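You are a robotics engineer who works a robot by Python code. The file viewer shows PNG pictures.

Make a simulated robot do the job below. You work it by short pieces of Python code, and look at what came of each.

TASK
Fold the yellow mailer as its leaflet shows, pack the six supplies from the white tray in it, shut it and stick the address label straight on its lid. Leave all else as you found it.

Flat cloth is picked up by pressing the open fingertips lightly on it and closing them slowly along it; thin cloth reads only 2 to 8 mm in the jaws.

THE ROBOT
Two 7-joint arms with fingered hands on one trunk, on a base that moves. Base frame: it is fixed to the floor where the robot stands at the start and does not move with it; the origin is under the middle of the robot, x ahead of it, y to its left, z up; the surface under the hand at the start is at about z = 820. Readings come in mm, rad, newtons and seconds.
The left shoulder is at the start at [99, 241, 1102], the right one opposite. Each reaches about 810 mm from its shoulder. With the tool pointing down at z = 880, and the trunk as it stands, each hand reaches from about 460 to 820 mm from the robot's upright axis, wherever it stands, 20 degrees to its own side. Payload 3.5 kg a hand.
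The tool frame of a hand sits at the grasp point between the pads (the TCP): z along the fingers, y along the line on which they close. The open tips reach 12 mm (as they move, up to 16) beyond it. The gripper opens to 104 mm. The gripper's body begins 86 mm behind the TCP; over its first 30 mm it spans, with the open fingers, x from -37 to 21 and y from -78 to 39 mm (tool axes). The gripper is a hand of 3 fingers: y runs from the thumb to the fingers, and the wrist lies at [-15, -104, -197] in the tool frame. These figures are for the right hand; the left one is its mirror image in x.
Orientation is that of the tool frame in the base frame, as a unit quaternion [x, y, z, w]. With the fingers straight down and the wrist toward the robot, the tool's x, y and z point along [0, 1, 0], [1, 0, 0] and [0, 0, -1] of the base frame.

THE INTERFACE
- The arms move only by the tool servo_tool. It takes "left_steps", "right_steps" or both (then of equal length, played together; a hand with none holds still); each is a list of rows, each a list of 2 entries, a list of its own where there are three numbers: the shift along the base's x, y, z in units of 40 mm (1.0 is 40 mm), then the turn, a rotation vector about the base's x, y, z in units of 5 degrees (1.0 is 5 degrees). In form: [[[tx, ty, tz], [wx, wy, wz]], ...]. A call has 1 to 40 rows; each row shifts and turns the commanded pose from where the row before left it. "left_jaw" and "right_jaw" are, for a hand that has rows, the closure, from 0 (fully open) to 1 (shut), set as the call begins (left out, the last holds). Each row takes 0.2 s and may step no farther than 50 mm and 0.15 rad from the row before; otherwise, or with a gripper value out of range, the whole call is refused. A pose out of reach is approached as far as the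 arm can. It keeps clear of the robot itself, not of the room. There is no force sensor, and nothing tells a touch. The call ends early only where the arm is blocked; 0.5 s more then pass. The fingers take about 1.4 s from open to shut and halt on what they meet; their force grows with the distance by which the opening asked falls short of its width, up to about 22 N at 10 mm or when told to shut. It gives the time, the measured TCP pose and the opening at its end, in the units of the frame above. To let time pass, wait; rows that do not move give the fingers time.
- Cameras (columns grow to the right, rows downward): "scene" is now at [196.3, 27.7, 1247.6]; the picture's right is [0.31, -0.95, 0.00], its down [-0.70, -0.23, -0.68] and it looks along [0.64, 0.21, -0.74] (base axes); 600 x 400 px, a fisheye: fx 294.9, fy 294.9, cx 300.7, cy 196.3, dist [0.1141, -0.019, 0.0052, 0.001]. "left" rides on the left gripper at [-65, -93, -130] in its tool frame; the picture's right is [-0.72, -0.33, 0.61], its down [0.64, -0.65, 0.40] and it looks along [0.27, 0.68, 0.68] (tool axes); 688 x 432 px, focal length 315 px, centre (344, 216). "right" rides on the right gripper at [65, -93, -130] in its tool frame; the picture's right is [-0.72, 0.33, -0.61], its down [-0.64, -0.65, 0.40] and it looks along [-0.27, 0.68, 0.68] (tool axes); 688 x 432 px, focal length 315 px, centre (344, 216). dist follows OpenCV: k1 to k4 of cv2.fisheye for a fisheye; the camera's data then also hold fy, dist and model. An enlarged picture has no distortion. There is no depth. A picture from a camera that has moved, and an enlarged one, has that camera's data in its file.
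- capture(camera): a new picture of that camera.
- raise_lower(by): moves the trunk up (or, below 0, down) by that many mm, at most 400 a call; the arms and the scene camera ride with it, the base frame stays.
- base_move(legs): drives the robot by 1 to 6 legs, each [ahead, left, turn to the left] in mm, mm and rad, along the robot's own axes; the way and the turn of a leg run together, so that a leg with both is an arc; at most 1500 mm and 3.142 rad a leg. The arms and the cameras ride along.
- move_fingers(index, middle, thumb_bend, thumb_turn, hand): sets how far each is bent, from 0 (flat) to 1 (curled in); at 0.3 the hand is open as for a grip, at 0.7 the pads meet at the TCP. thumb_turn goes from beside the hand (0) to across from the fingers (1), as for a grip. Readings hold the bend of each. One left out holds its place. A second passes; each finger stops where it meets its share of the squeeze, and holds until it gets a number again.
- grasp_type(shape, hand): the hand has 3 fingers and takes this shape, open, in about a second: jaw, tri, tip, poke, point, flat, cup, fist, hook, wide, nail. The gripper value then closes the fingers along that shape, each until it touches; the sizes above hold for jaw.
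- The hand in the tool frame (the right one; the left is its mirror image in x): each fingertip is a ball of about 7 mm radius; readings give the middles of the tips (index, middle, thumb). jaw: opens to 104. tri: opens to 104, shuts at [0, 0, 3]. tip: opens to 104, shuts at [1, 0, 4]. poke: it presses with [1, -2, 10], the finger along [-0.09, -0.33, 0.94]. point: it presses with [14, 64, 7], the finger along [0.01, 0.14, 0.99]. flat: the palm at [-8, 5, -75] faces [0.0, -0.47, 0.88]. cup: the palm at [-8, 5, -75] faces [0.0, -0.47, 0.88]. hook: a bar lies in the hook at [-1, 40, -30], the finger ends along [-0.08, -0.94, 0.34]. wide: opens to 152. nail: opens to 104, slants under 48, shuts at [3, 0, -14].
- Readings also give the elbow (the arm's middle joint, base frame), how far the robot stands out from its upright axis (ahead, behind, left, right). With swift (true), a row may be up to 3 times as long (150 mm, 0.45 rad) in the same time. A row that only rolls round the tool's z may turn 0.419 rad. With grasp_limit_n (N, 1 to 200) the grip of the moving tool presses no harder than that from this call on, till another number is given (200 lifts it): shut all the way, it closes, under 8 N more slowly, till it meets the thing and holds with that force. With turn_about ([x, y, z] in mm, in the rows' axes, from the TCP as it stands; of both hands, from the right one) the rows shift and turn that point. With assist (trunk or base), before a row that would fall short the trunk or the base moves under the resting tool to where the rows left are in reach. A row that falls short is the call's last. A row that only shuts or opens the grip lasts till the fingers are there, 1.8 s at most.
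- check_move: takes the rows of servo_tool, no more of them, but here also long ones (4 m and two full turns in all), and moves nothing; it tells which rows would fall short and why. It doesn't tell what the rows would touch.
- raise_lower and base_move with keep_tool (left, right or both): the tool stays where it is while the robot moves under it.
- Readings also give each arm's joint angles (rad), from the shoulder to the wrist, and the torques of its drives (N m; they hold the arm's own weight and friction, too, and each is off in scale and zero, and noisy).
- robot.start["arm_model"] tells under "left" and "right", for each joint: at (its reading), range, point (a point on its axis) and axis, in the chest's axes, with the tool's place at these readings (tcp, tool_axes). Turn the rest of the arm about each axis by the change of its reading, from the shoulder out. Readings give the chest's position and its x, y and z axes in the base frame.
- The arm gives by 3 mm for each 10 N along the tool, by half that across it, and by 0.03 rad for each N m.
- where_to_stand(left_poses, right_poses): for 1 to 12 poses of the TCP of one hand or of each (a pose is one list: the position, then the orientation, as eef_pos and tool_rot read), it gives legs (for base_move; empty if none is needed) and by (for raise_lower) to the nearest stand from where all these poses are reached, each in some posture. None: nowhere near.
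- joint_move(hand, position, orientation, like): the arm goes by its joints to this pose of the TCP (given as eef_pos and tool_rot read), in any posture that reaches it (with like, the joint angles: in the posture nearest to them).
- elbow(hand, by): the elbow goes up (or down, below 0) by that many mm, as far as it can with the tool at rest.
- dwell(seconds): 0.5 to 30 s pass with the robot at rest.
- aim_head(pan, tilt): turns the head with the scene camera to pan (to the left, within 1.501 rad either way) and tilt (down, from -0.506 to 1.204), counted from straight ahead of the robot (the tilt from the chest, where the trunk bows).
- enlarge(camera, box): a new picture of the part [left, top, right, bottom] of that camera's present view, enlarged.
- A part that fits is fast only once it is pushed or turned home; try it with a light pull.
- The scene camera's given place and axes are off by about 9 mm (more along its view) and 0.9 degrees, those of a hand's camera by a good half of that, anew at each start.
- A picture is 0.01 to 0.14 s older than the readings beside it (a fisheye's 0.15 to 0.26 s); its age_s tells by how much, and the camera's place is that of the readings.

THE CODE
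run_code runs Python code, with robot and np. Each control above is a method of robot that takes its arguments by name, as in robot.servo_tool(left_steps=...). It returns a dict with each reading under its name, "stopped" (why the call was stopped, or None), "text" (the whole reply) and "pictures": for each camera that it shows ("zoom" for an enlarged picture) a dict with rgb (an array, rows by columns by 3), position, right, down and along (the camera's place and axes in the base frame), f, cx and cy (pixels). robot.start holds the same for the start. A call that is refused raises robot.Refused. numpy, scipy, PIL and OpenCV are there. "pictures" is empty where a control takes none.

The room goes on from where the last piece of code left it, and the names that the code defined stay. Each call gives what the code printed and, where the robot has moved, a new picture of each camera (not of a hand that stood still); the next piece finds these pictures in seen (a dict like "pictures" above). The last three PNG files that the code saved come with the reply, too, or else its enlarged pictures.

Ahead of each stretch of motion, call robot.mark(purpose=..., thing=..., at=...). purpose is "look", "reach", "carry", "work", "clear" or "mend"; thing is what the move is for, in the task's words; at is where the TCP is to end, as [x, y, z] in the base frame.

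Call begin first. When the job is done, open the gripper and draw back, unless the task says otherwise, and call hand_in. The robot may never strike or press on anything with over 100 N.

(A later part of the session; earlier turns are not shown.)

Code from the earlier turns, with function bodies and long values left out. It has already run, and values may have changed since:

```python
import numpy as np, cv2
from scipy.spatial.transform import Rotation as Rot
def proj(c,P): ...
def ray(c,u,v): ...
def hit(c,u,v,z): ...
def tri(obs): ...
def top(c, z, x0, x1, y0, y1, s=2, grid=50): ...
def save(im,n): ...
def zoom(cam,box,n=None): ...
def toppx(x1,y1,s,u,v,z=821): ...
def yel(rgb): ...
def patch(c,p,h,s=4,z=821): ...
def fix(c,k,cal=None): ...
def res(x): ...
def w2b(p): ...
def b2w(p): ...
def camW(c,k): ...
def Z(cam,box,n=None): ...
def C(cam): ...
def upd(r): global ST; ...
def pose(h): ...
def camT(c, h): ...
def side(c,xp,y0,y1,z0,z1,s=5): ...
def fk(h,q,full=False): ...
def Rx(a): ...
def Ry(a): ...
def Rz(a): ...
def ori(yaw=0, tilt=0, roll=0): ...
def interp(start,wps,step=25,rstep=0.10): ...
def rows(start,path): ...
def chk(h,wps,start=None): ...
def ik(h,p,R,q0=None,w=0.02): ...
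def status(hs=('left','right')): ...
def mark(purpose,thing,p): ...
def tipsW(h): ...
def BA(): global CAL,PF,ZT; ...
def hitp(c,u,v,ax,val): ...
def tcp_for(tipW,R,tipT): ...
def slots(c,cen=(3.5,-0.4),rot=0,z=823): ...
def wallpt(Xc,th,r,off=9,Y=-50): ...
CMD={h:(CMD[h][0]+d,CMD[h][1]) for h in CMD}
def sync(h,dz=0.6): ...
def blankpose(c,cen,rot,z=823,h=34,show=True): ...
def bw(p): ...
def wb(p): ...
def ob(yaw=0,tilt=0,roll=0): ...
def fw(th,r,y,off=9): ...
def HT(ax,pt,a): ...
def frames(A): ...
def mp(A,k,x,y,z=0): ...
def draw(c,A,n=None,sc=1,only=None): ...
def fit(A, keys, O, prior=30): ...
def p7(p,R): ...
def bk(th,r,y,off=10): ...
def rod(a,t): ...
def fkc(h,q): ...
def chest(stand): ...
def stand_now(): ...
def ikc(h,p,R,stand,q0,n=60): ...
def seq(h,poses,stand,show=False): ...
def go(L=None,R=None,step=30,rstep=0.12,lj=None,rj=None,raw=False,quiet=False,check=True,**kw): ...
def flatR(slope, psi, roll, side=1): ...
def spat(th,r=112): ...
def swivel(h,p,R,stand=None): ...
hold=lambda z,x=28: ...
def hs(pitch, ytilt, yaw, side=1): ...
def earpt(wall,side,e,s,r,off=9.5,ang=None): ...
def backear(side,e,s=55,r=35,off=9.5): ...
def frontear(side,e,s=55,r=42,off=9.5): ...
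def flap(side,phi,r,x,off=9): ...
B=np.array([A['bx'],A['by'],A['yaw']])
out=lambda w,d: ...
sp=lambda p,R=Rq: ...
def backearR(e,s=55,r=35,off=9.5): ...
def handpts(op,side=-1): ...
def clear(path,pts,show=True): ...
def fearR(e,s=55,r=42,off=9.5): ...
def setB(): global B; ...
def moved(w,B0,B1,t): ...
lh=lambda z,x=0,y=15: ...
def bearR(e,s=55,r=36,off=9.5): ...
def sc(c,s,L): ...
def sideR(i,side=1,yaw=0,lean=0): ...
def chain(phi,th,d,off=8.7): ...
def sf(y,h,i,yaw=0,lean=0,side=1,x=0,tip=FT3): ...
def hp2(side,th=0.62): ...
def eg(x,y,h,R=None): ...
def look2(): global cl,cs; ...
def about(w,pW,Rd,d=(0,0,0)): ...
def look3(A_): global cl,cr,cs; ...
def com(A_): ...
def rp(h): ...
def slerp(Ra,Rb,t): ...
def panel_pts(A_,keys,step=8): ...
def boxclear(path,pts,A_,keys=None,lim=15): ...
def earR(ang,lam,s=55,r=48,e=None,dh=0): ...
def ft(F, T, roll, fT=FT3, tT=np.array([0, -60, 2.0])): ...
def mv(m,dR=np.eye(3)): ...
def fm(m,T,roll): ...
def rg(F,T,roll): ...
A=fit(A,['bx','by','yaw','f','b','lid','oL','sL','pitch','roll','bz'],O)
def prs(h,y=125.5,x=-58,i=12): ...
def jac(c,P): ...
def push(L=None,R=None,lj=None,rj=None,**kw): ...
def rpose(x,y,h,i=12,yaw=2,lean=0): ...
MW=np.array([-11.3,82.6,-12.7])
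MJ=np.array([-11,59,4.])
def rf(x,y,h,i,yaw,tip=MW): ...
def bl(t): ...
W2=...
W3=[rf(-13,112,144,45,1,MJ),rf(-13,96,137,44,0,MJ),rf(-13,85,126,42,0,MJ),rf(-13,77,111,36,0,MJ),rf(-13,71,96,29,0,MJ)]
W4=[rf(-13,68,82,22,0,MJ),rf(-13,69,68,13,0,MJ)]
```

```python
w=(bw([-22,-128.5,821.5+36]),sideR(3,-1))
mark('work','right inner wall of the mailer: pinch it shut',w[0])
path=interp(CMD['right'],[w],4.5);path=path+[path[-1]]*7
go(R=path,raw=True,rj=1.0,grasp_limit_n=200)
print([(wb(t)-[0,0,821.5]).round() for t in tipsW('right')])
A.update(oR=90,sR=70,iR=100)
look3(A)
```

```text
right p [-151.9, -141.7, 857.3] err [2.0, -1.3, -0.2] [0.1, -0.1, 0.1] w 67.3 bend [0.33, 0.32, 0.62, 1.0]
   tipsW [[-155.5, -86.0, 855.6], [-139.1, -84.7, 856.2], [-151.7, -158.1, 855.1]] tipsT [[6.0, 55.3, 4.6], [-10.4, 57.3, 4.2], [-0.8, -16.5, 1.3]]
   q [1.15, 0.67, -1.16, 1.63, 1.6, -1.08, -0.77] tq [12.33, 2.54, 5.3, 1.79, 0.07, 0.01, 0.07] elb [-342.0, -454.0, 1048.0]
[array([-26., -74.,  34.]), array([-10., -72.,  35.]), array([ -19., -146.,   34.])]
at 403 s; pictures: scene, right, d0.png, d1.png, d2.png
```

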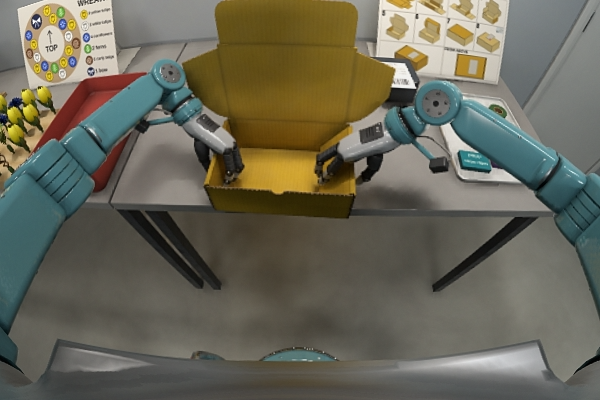

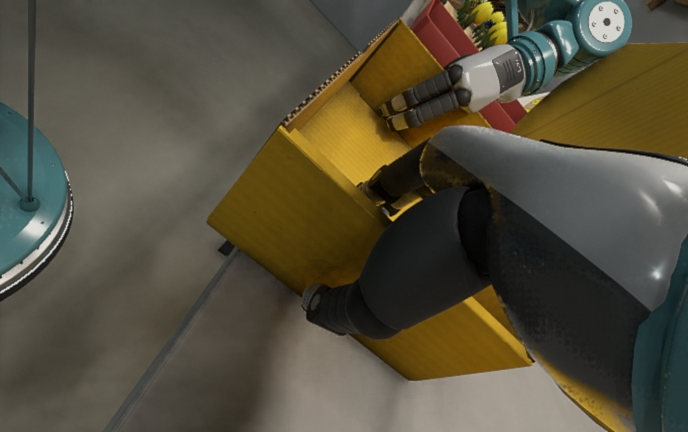

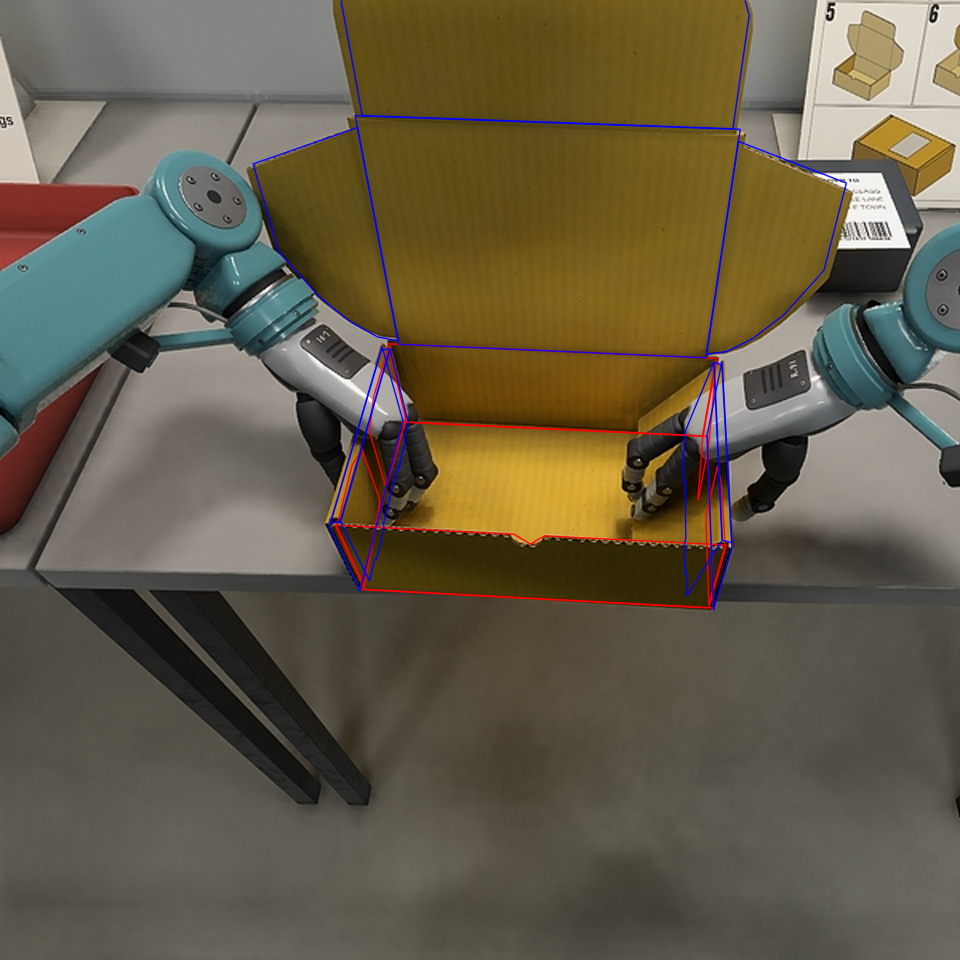

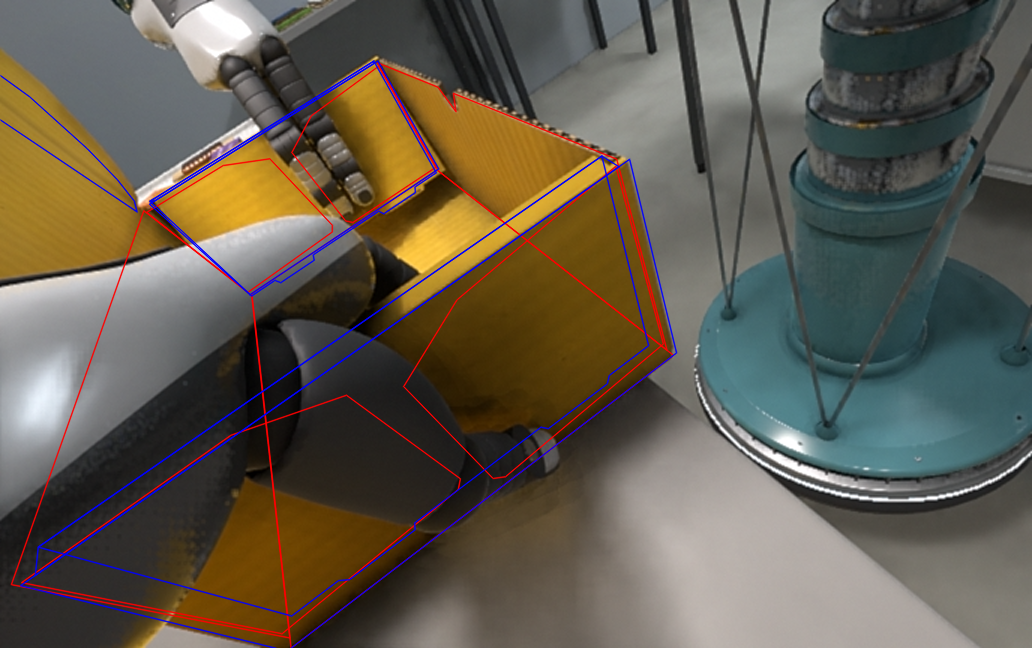

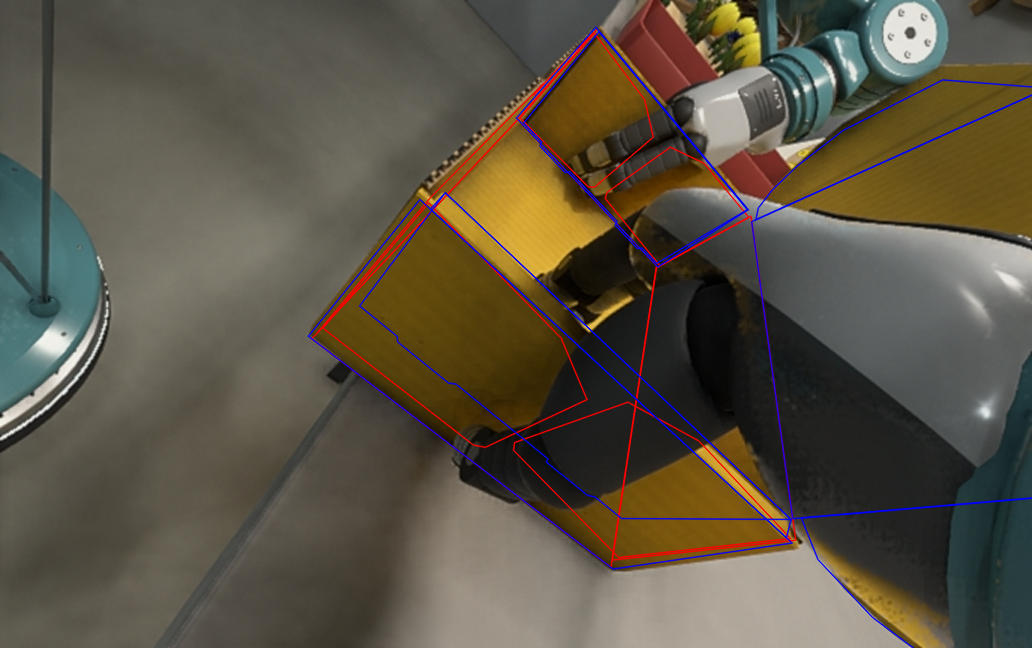

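```python
r=upd(robot.dwell(seconds=1.5));status(('right',))
print([(wb(t)-[0,0,821.5]).round() for t in tipsW('right')])
zl=Z('left',[140,20,330,170],'z1.png');zr=Z('right',[250,100,330,160],'z2.png');zs=Z('scene',[300,110,400,230],'z0.png')
```

```text
right p [-151.8, -141.8, 857.3] err [2.1, -1.4, -0.2] [-0.1, -0.1, 0.1] w 65.2 bend [0.33, 0.32, 0.63, 1.0]
   tipsW [[-155.7, -87.9, 855.9], [-139.1, -84.8, 856.1], [-152.8, -157.8, 854.3]] tipsT [[6.1, 53.5, 4.1], [-10.4, 57.3, 4.2], [0.3, -16.2, 2.2]]
   q [1.15, 0.67, -1.16, 1.63, 1.6, -1.08, -0.77] tq [12.12, 2.96, 5.55, 1.82, 0.16, 0.08, 0.02] elb [-342.0, -454.0, 1048.0]
[array([-26., -76.,  34.]), array([-10., -72.,  35.]), array([ -20., -146.,   33.])]
at 408 s; pictures: scene, z1.png, z2.png, z0.png
```

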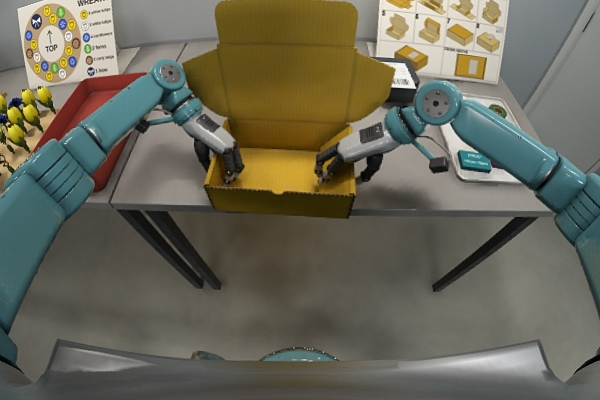

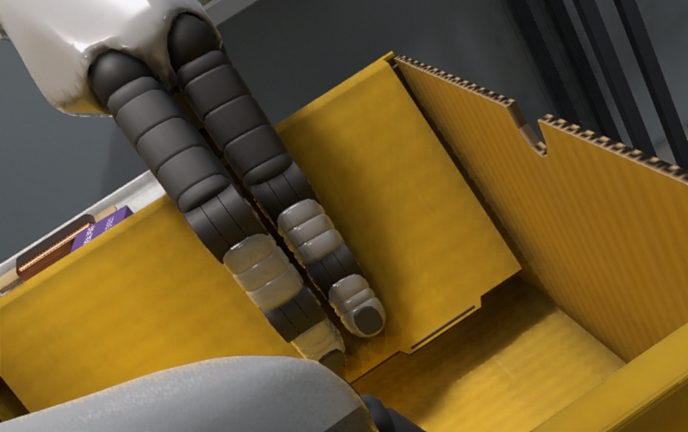

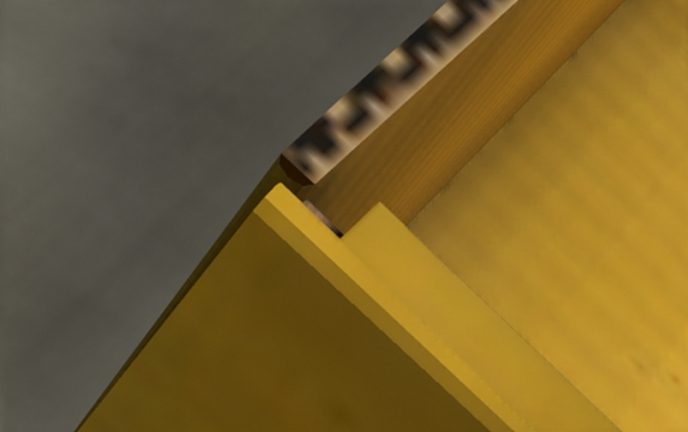

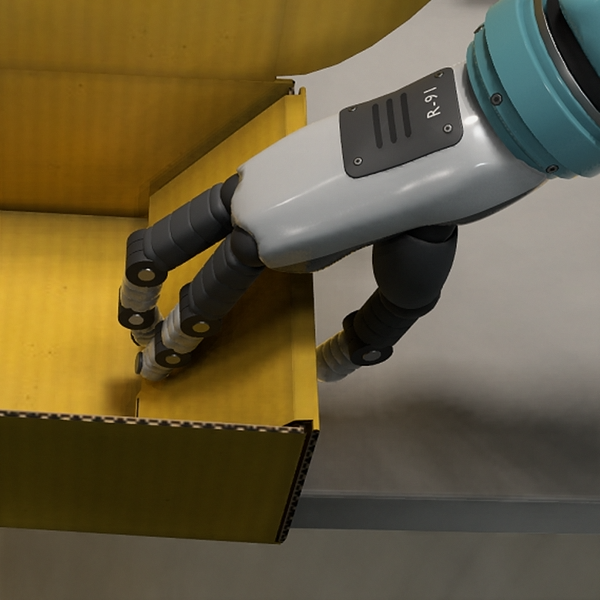

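```python
zr=Z('right',[270,240,390,340],'z2.png');zr2=Z('right',[440,290,570,390],'z1.png');zs=Z('scene',[325,110,365,150],'z0.png')
```

```text
at 411 s; pictures: z2.png, z1.png, z0.png
```

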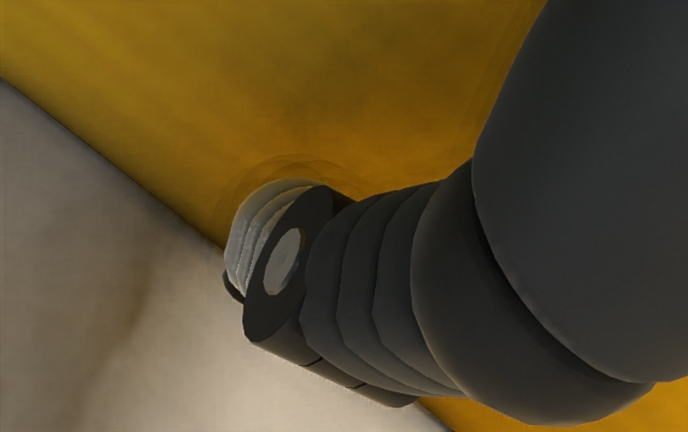

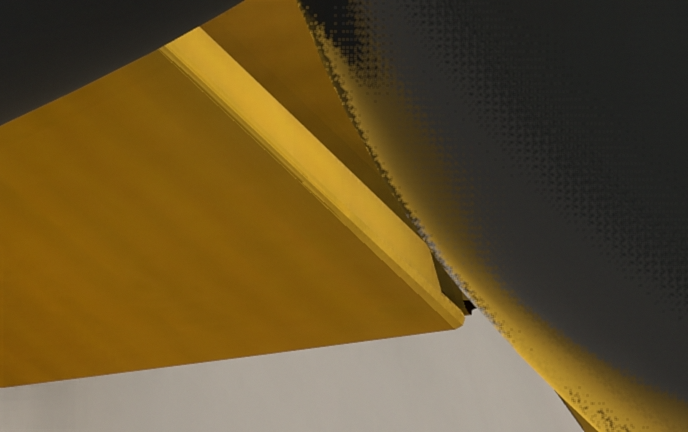

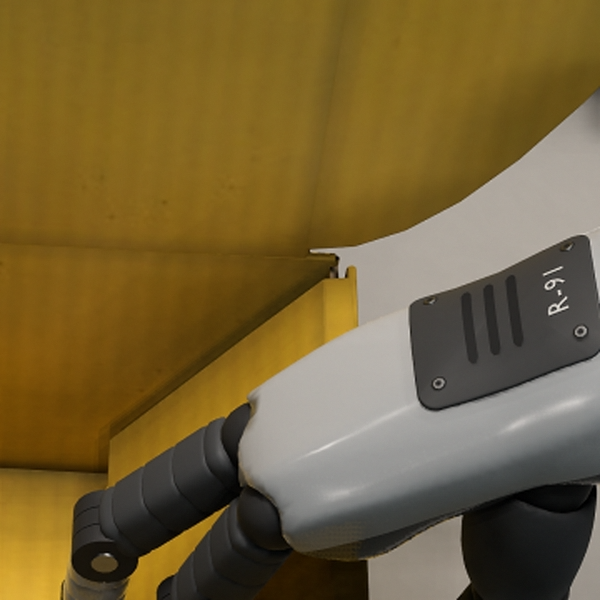

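```python
zr=Z('right',[260,110,310,150],'z2.png')
J=jac(zr,bw([-82,-128,906]));print(J.round(2))
A.update(sR=85,iR=52,oR=89,b=87)
cs=Z('scene',[290,100,400,230]);draw(cs,A,'d0.png',sc=1.5)
cl=Z('left',[60,20,330,190]);draw(cl,A,'d1.png',sc=1.4)
```

```text
[[ 20.62  11.25  14.16]
 [ 19.28 -11.8  -16.47]]
at 414 s; pictures: z2.png, d0.png, d1.png
```

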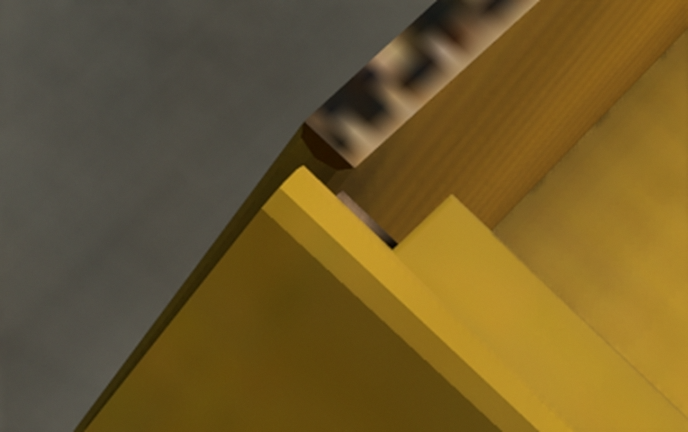

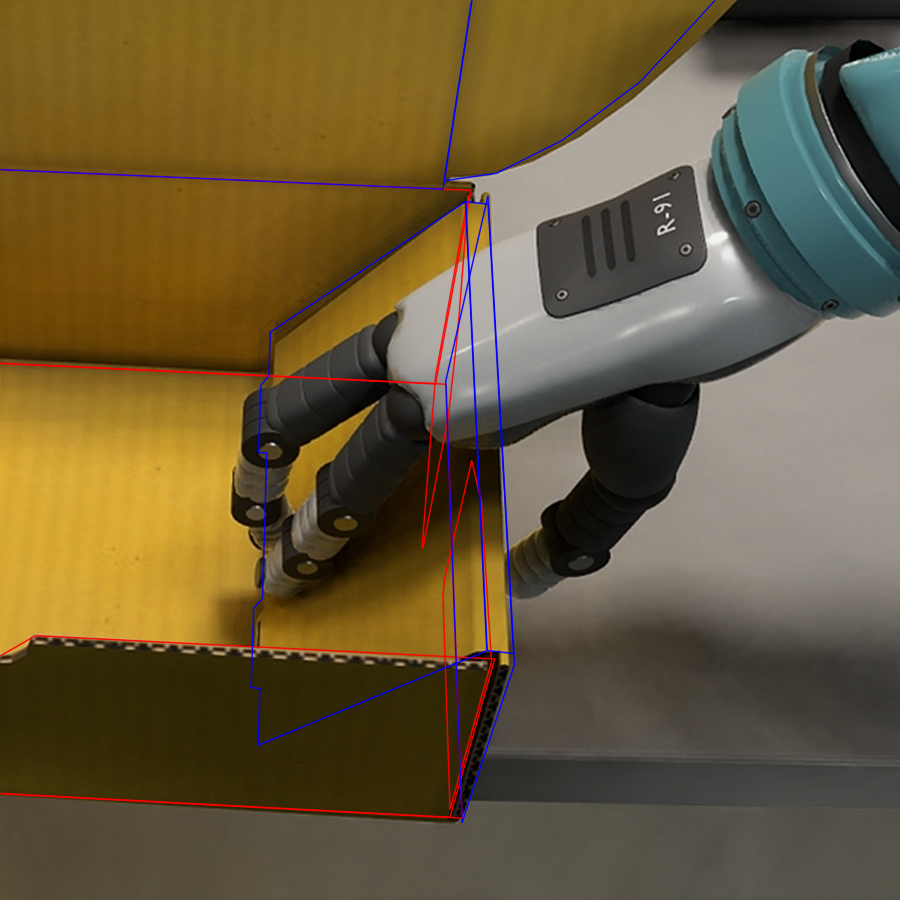

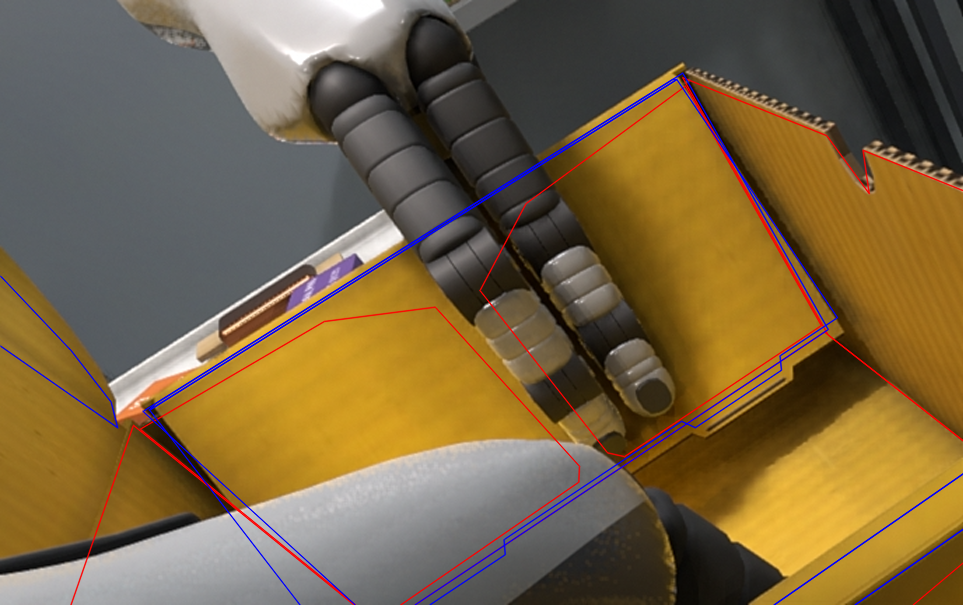

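```python
r=upd(robot.move_fingers(index=0.7,middle=0.7,hand='right'));status(('right',))
print([(wb(t)-[0,0,821.5]).round() for t in tipsW('right')])
zl=Z('left',[140,20,330,170],'z1.png');zs=Z('scene',[300,110,400,230],'z0.png')
```

```text
right p [-152.0, -141.8, 857.1] err [1.8, -1.3, -0.4] [-0.1, -0.1, 0.3] w 55.2 bend [0.33, 0.42, 0.63, 1.0]
   tipsW [[-156.9, -87.4, 856.3], [-134.2, -101.9, 850.0], [-153.0, -157.8, 854.1]] tipsT [[7.0, 54.0, 3.6], [-16.3, 40.1, 9.2], [0.3, -16.2, 2.2]]
   q [1.15, 0.67, -1.16, 1.62, 1.6, -1.08, -0.77] tq [12.53, 2.76, 5.92, 1.31, -0.04, 0.17, 0.07] elb [-342.0, -454.0, 1048.0]
[array([-27., -76.,  35.]), array([ -4., -89.,  29.]), array([ -20., -146.,   33.])]
at 417 s; pictures: scene, right, z1.png, z0.png
```

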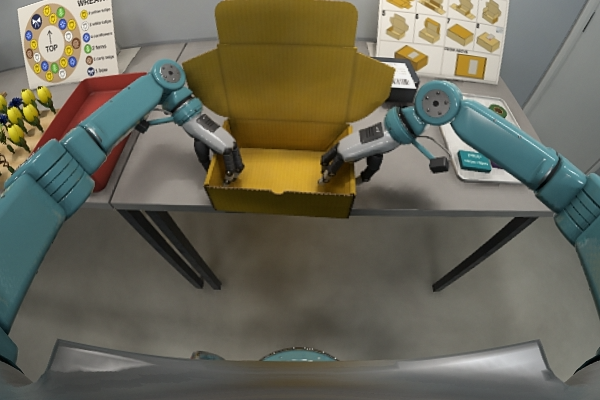

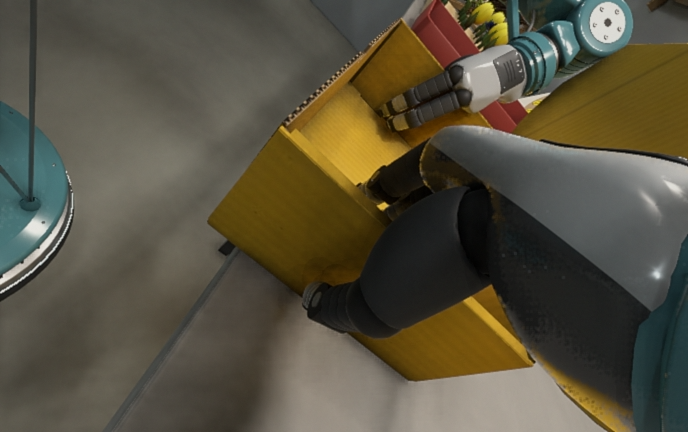

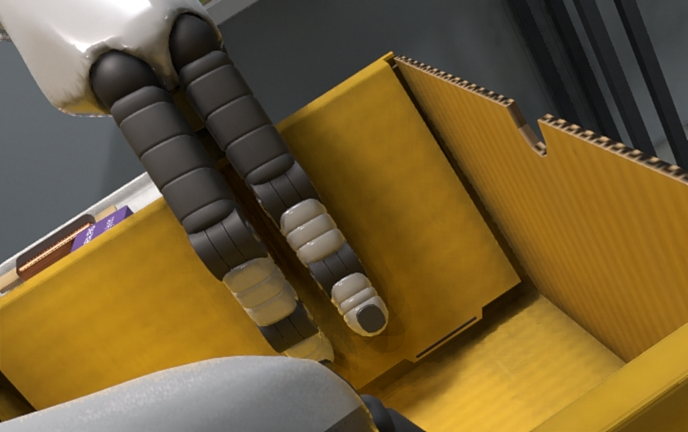

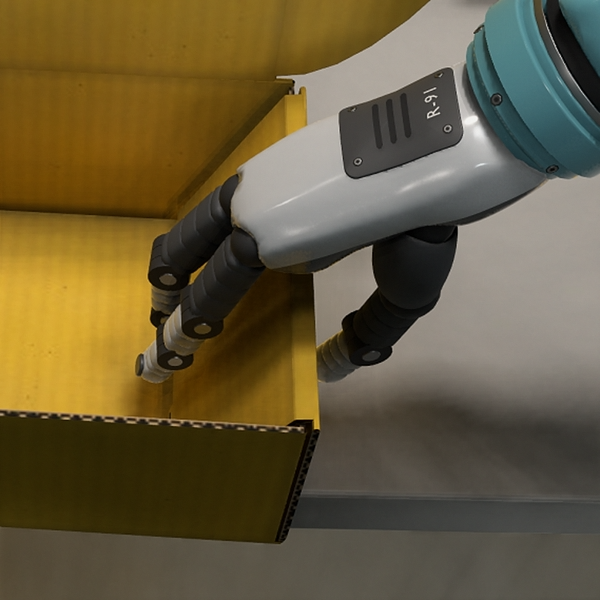

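```python
p,R=CMD['right']
go(R=[(p+[0,0,-1*min(k,5)],R) for k in range(1,11)],raw=True,rj=1.0,grasp_limit_n=200)
print([(wb(t)-[0,0,821.5]).round() for t in tipsW('right')])
zl=Z('left',[140,20,330,170],'z1.png');zs=Z('scene',[300,110,400,230],'z0.png')
```

```text
right p [-151.8, -143.0, 851.4] err [2.1, -2.6, -1.1] [-0.2, -0.1, 0.1] w 42.1 bend [0.37, 0.53, 0.69, 1.0]
   tipsW [[-155.1, -96.9, 847.7], [-139.4, -114.5, 848.5], [-152.1, -150.5, 849.2]] tipsT [[5.2, 45.7, 6.0], [-11.2, 28.8, 4.4], [0.0, -7.6, 1.8]]
   q [1.14, 0.66, -1.16, 1.61, 1.59, -1.08, -0.78] tq [11.78, 1.85, 5.54, 2.22, 0.56, 0.38, 0.1] elb [-344.0, -452.0, 1042.0]
[array([-25., -85.,  26.]), array([  -9., -102.,   27.]), array([ -20., -139.,   28.])]
at 420 s; pictures: scene, right, z1.png, z0.png
```

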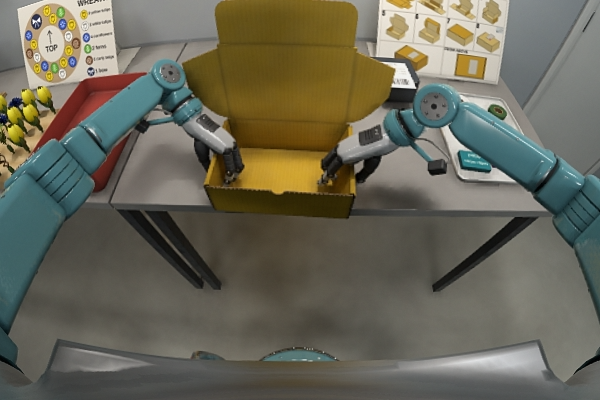

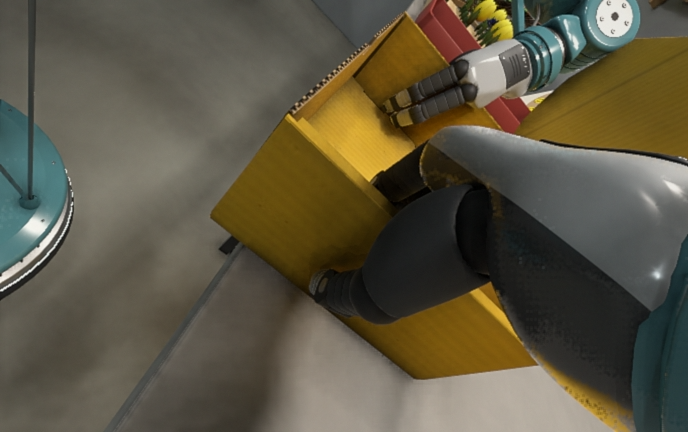

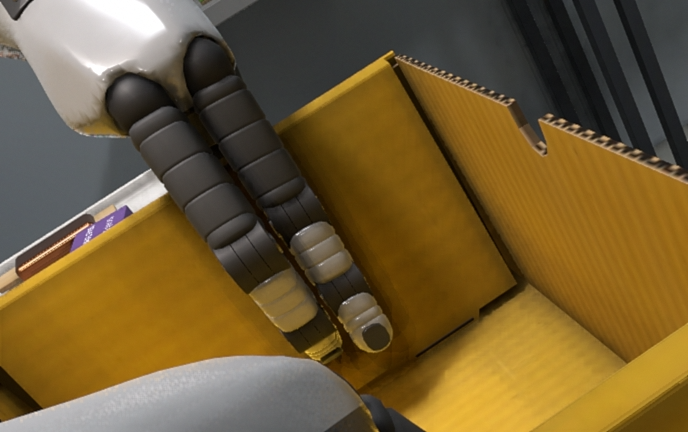

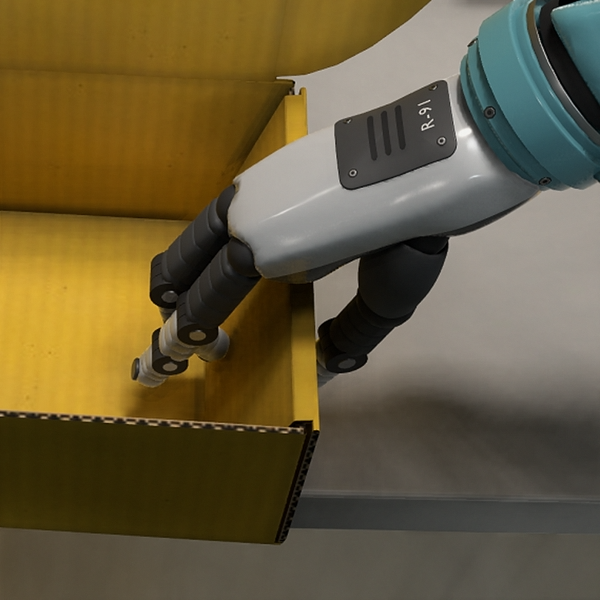

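```python
axB=Rz(B[2])@np.array([0,1.,0])
piv=bw([-18,-128,821.5+24])
w=about(CMD['right'],piv,Rot.from_rotvec(np.radians(19)*axB).as_matrix(),[0,0,-1])
print(wb(w[0]),chk('right',[w])['text'][:30]);boxclear([w],handpts(10,-1),A,['lid','wR','b'],lim=60)
go(R=[w],rstep=0.035)
print([(wb(t)-[0,0,821.5]).round() for t in tipsW('right')])
zl=Z('left',[190,30,330,140],'z1.png');zs=Z('scene',[300,110,400,230],'z0.png')
```

```text
[ -19.5  -128.5   852.42] every row is in reach
right fi
1 {'lid': (55, 'flange', 0), 'wR': (18, 'wrist', 0), 'b': (56, 'mcpm', 0)}
right p [-150.2, -142.7, 853.3] err [1.2, -2.2, 0.9] [0.3, -0.7, 0.5] w 40.2 bend [0.45, 0.53, 0.69, 1.0]
   tipsW [[-155.6, -108.2, 849.3], [-139.5, -114.0, 847.2], [-152.5, -148.8, 851.0]] tipsT [[4.9, 33.9, 7.9], [-11.2, 28.8, 4.4], [1.3, -6.4, 2.5]]
   q [1.19, 0.5, -1.14, 1.24, 1.83, -1.34, -0.86] tq [13.65, -0.03, 4.62, 2.3, 0.56, 0.64, 0.15] elb [-316.0, -408.0, 1044.0]
[array([-25., -96.,  28.]), array([  -9., -101.,   26.]), array([ -20., -137.,   29.])]
at 422 s; pictures: scene, right, z1.png, z0.png
```

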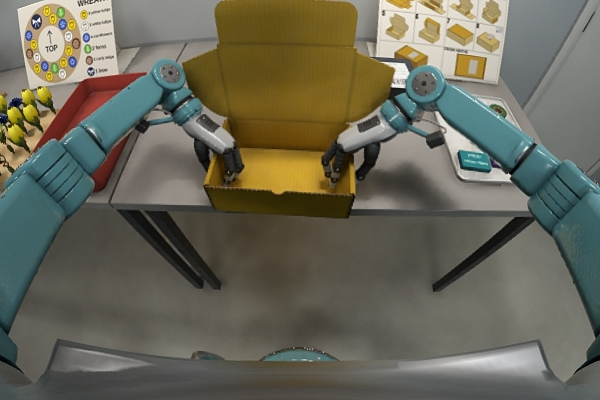

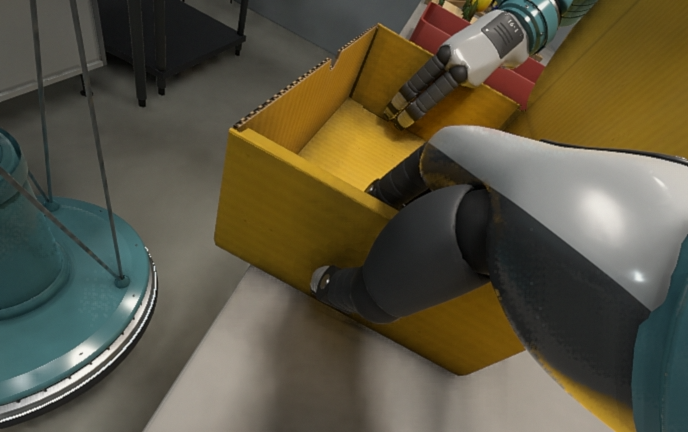

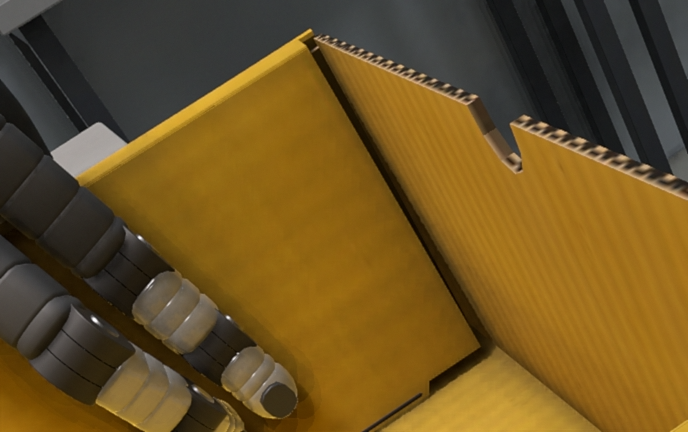

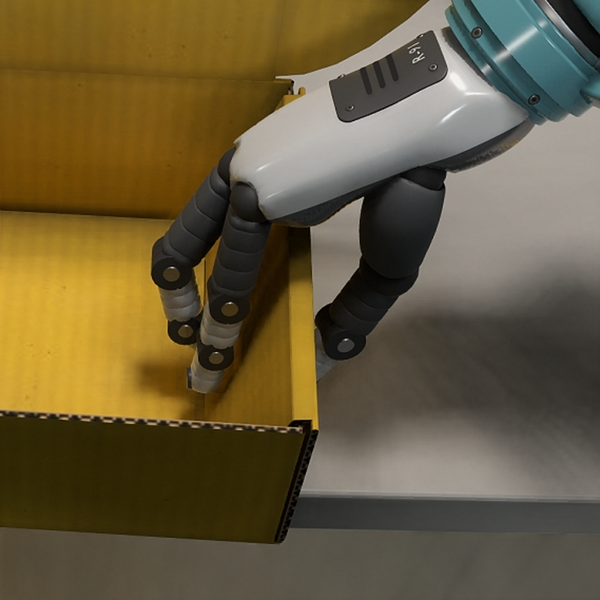

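```python
r=upd(robot.dwell(seconds=1.0));status(('right',))
print([(wb(t)-[0,0,821.5]).round() for t in tipsW('right')])
zl=Z('left',[190,30,330,160],'z1.png');zs=Z('scene',[300,110,400,230],'z0.png');zr=Z('right',[215,105,285,160],'z2.png')
```

```text
right p [-150.3, -142.7, 853.6] err [1.1, -2.2, 1.2] [0.4, -0.4, 0.3] w 40.2 bend [0.45, 0.53, 0.69, 1.0]
   tipsW [[-155.6, -108.2, 849.6], [-140.0, -113.0, 847.6], [-151.2, -148.9, 851.2]] tipsT [[4.9, 33.9, 7.9], [-10.6, 29.9, 4.5], [-0.1, -6.4, 2.1]]
   q [1.19, 0.51, -1.14, 1.24, 1.83, -1.34, -0.86] tq [13.63, -0.16, 5.28, 2.52, 0.74, 0.57, 0.27] elb [-316.0, -408.0, 1044.0]
[array([-25., -96.,  28.]), array([  -9., -100.,   26.]), array([ -19., -137.,   30.])]
at 423 s; pictures: scene, z1.png, z0.png, z2.png
```

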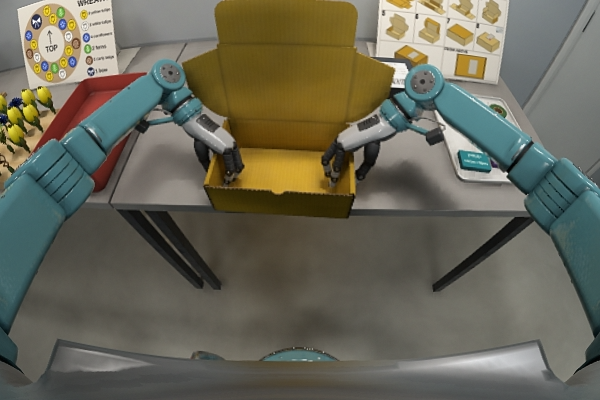

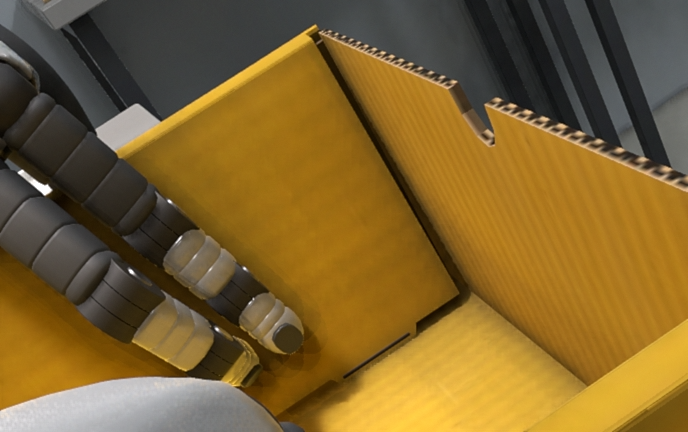

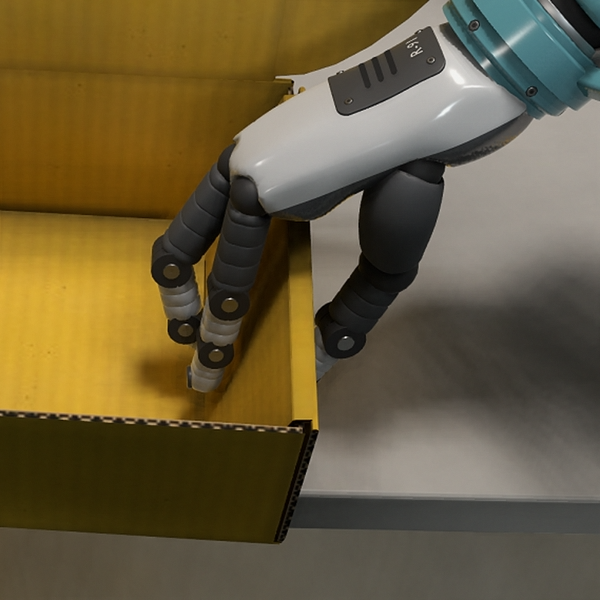

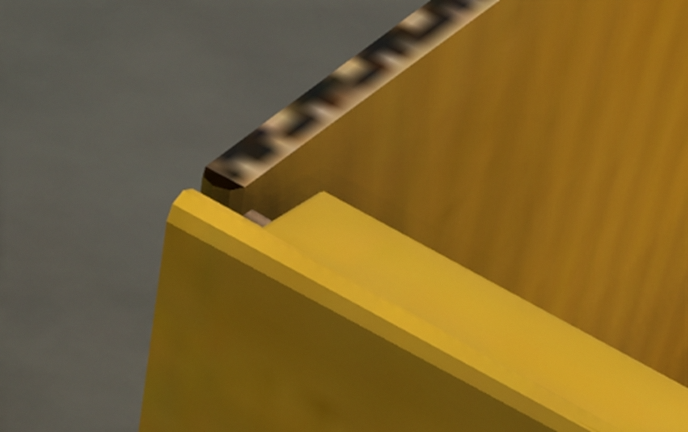

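```python
axX=Rz(B[2])@np.array([1.,0,0]);piv=tipsW('right')[2]
w0=CMD['right'];Pr=[about(w0,piv,Rot.from_rotvec(np.radians(a)*axX).as_matrix(),[0,0,-a*0.25]) for a in (2,4,6,8,8,8,8,8)]
print((Pr[-1][0]+Pr[-1][1]@[-10.6,29.9,4.5])-(w0[0]+w0[1]@[-10.6,29.9,4.5]))
go(R=Pr,raw=True,rj=1.0,grasp_limit_n=200)
print([(wb(t)-[0,0,821.5]).round() for t in tipsW('right')])
zl=Z('left',[190,30,330,160],'z1.png');zs=Z('scene',[300,110,400,230],'z0.png')
```

```text
[0.01 0.32 3.41]
right p [-151.1, -143.8, 850.6] err [0.3, -3.1, -1.0] [-0.4, -0.5, 0.2] w 40.3 bend [0.45, 0.52, 0.68, 1.0]
   tipsW [[-156.3, -109.1, 851.0], [-141.5, -114.3, 848.8], [-152.5, -148.8, 848.9]] tipsT [[4.9, 33.9, 7.9], [-9.8, 29.2, 4.3], [0.9, -5.3, 1.1]]
   q [1.13, 0.52, -1.07, 1.21, 1.91, -1.32, -0.98] tq [13.56, -0.05, 5.21, 3.16, 1.13, 0.52, 0.14] elb [-324.0, -417.0, 1030.0]
[array([-26., -97.,  29.]), array([ -11., -102.,   27.]), array([ -20., -137.,   27.])]
at 425 s; pictures: scene, right, z1.png, z0.png
```

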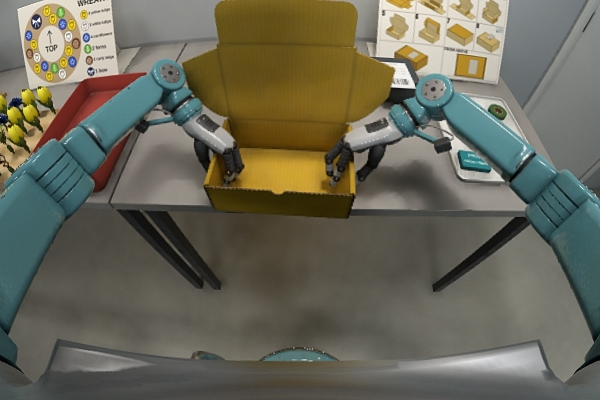

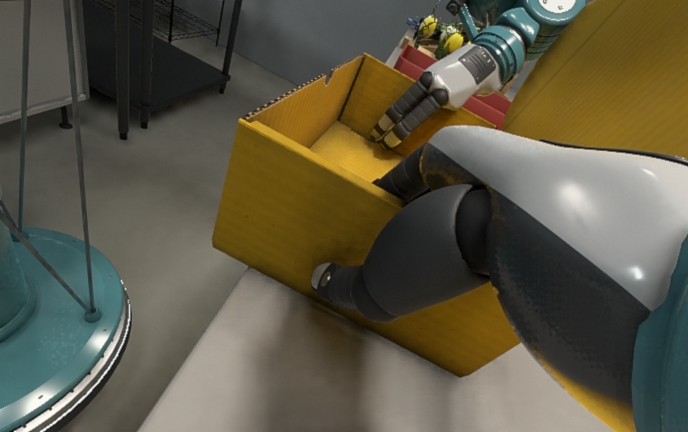

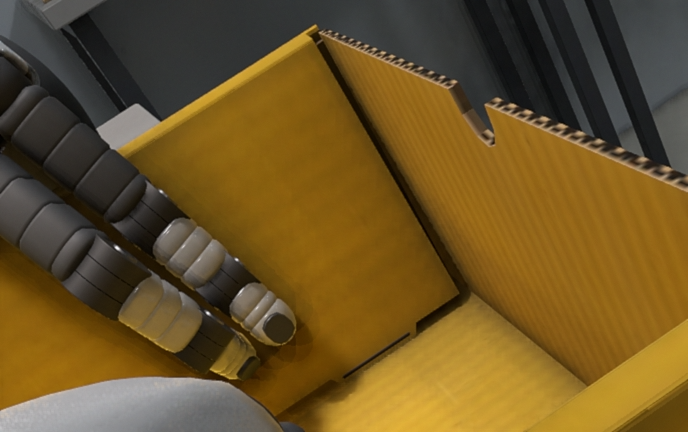

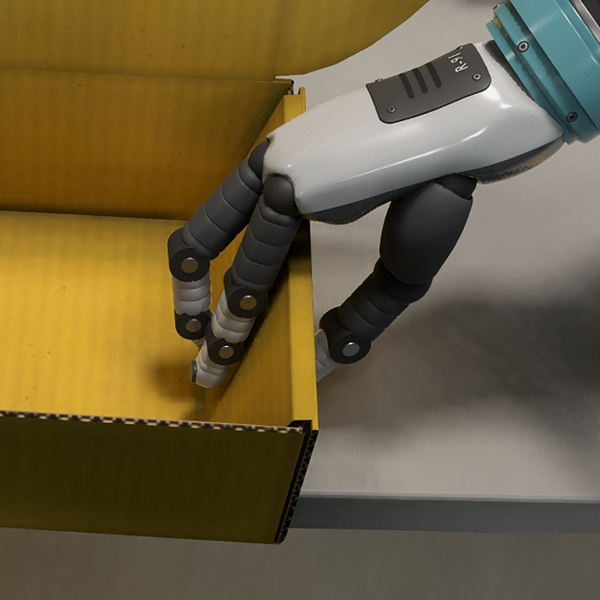

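```python
r=upd(robot.move_fingers(index=0.8,middle=0.8,hand='right'));status(('right',))
print([(wb(t)-[0,0,821.5]).round() for t in tipsW('right')])
zl=Z('left',[190,30,330,160],'z1.png');zs=Z('scene',[300,110,400,230],'z0.png')
```

```text
right p [-149.4, -141.7, 852.6] err [2.0, -1.0, 1.0] [-0.3, -0.5, -0.3] w 20.7 bend [0.49, 0.52, 0.68, 1.0]
   tipsW [[-160.2, -114.0, 853.8], [-138.9, -113.0, 847.7], [-152.0, -148.5, 850.2]] tipsT [[10.7, 26.7, 7.6], [-11.4, 28.0, 6.9], [1.7, -7.2, 1.7]]
   q [1.13, 0.52, -1.07, 1.21, 1.91, -1.32, -0.97] tq [11.99, 1.99, 4.24, 2.52, 0.37, -0.03, -0.07] elb [-327.0, -415.0, 1034.0]
[array([ -29., -102.,   32.]), array([  -8., -100.,   26.]), array([ -20., -136.,   29.])]
at 426 s; pictures: scene, right, z1.png, z0.png
```

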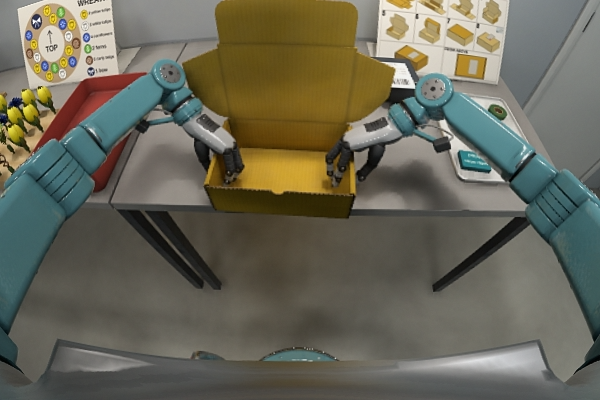

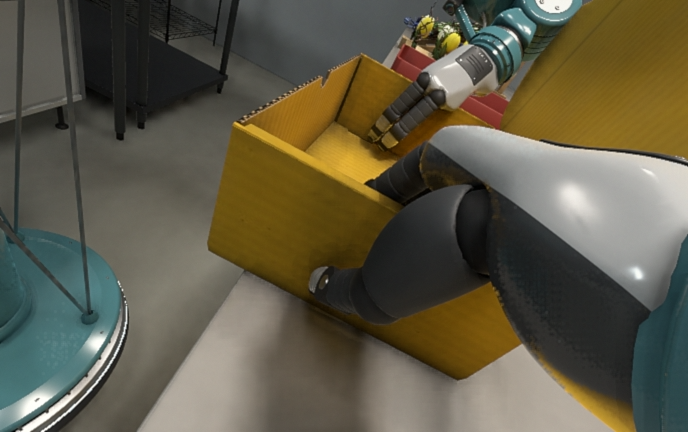

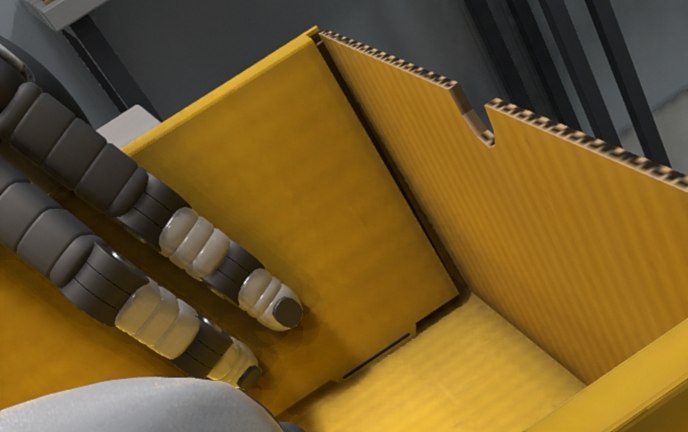

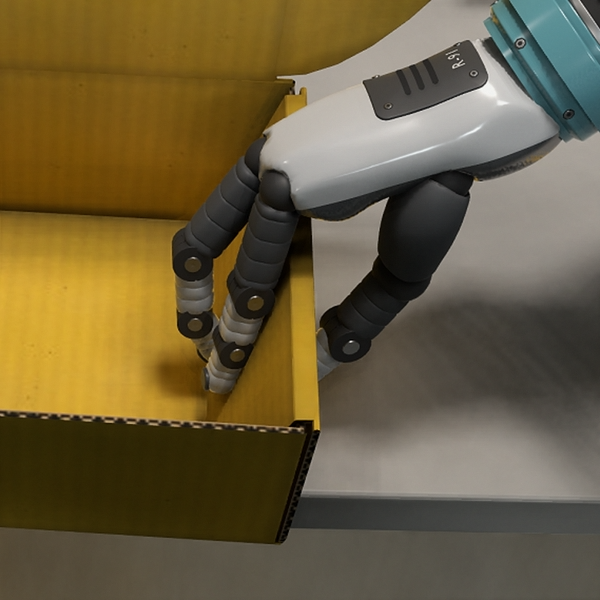

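```python
piv=tipsW('right')[2];w0=CMD['right'];dY=Rz(B[2])@np.array([0,-1.,0])
Pr=[about(w0,piv,Rot.from_rotvec(np.radians(4*t)*axX).as_matrix(),dY*12*t) for t in (0.2,0.4,0.6,0.8,1,1)]
go(R=Pr,raw=True);status(('left',))
print([(wb(t)-[0,0,821.5]).round() for t in tipsW('right')])
zl=Z('left',[190,30,330,160],'z1.png');zs=Z('scene',[300,110,400,230],'z0.png')
```

```text
right p [-150.9, -149.8, 852.1] err [1.0, 3.1, -0.0] [-0.4, -0.1, -0.1] w 20.7 bend [0.48, 0.5, 0.65, 1.0]
   tipsW [[-162.3, -119.8, 856.0], [-140.2, -118.6, 848.3], [-152.8, -153.4, 850.7]] tipsT [[11.4, 29.2, 7.6], [-12.0, 29.8, 8.1], [1.4, -4.0, 0.9]]
   q [1.09, 0.54, -1.03, 1.19, 1.96, -1.33, -1.04] tq [13.33, 9.05, 4.72, 0.47, -0.64, -1.4, -0.11] elb [-331.0, -421.0, 1025.0]
left p [-141.7, 114.2, 835.8] err [0.4, -5.4, 5.8] [-0.8, -0.4, -0.3] w 8.4 bend [0.67, 0.7, 0.69, 1.0]
   tipsW [[-150.3, 103.8, 836.4], [-134.1, 102.0, 831.3], [-141.6, 121.4, 834.1]] tipsT [[-5.6, 12.1, 2.2], [11.3, 9.9, 1.8], [-1.0, -7.1, 1.6]]
   q [1.26, 0.38, -1.12, 0.81, 1.83, -1.66, -1.36] tq [5.26, 3.77, -1.08, -1.1, -1.92, 0.1, -0.21] elb [-310.0, 282.0, 1054.0]
[array([ -31., -108.,   35.]), array([  -9., -106.,   27.]), array([ -20., -141.,   29.])]
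at 427 s; pictures: scene, right, left, z1.png, z0.png
```

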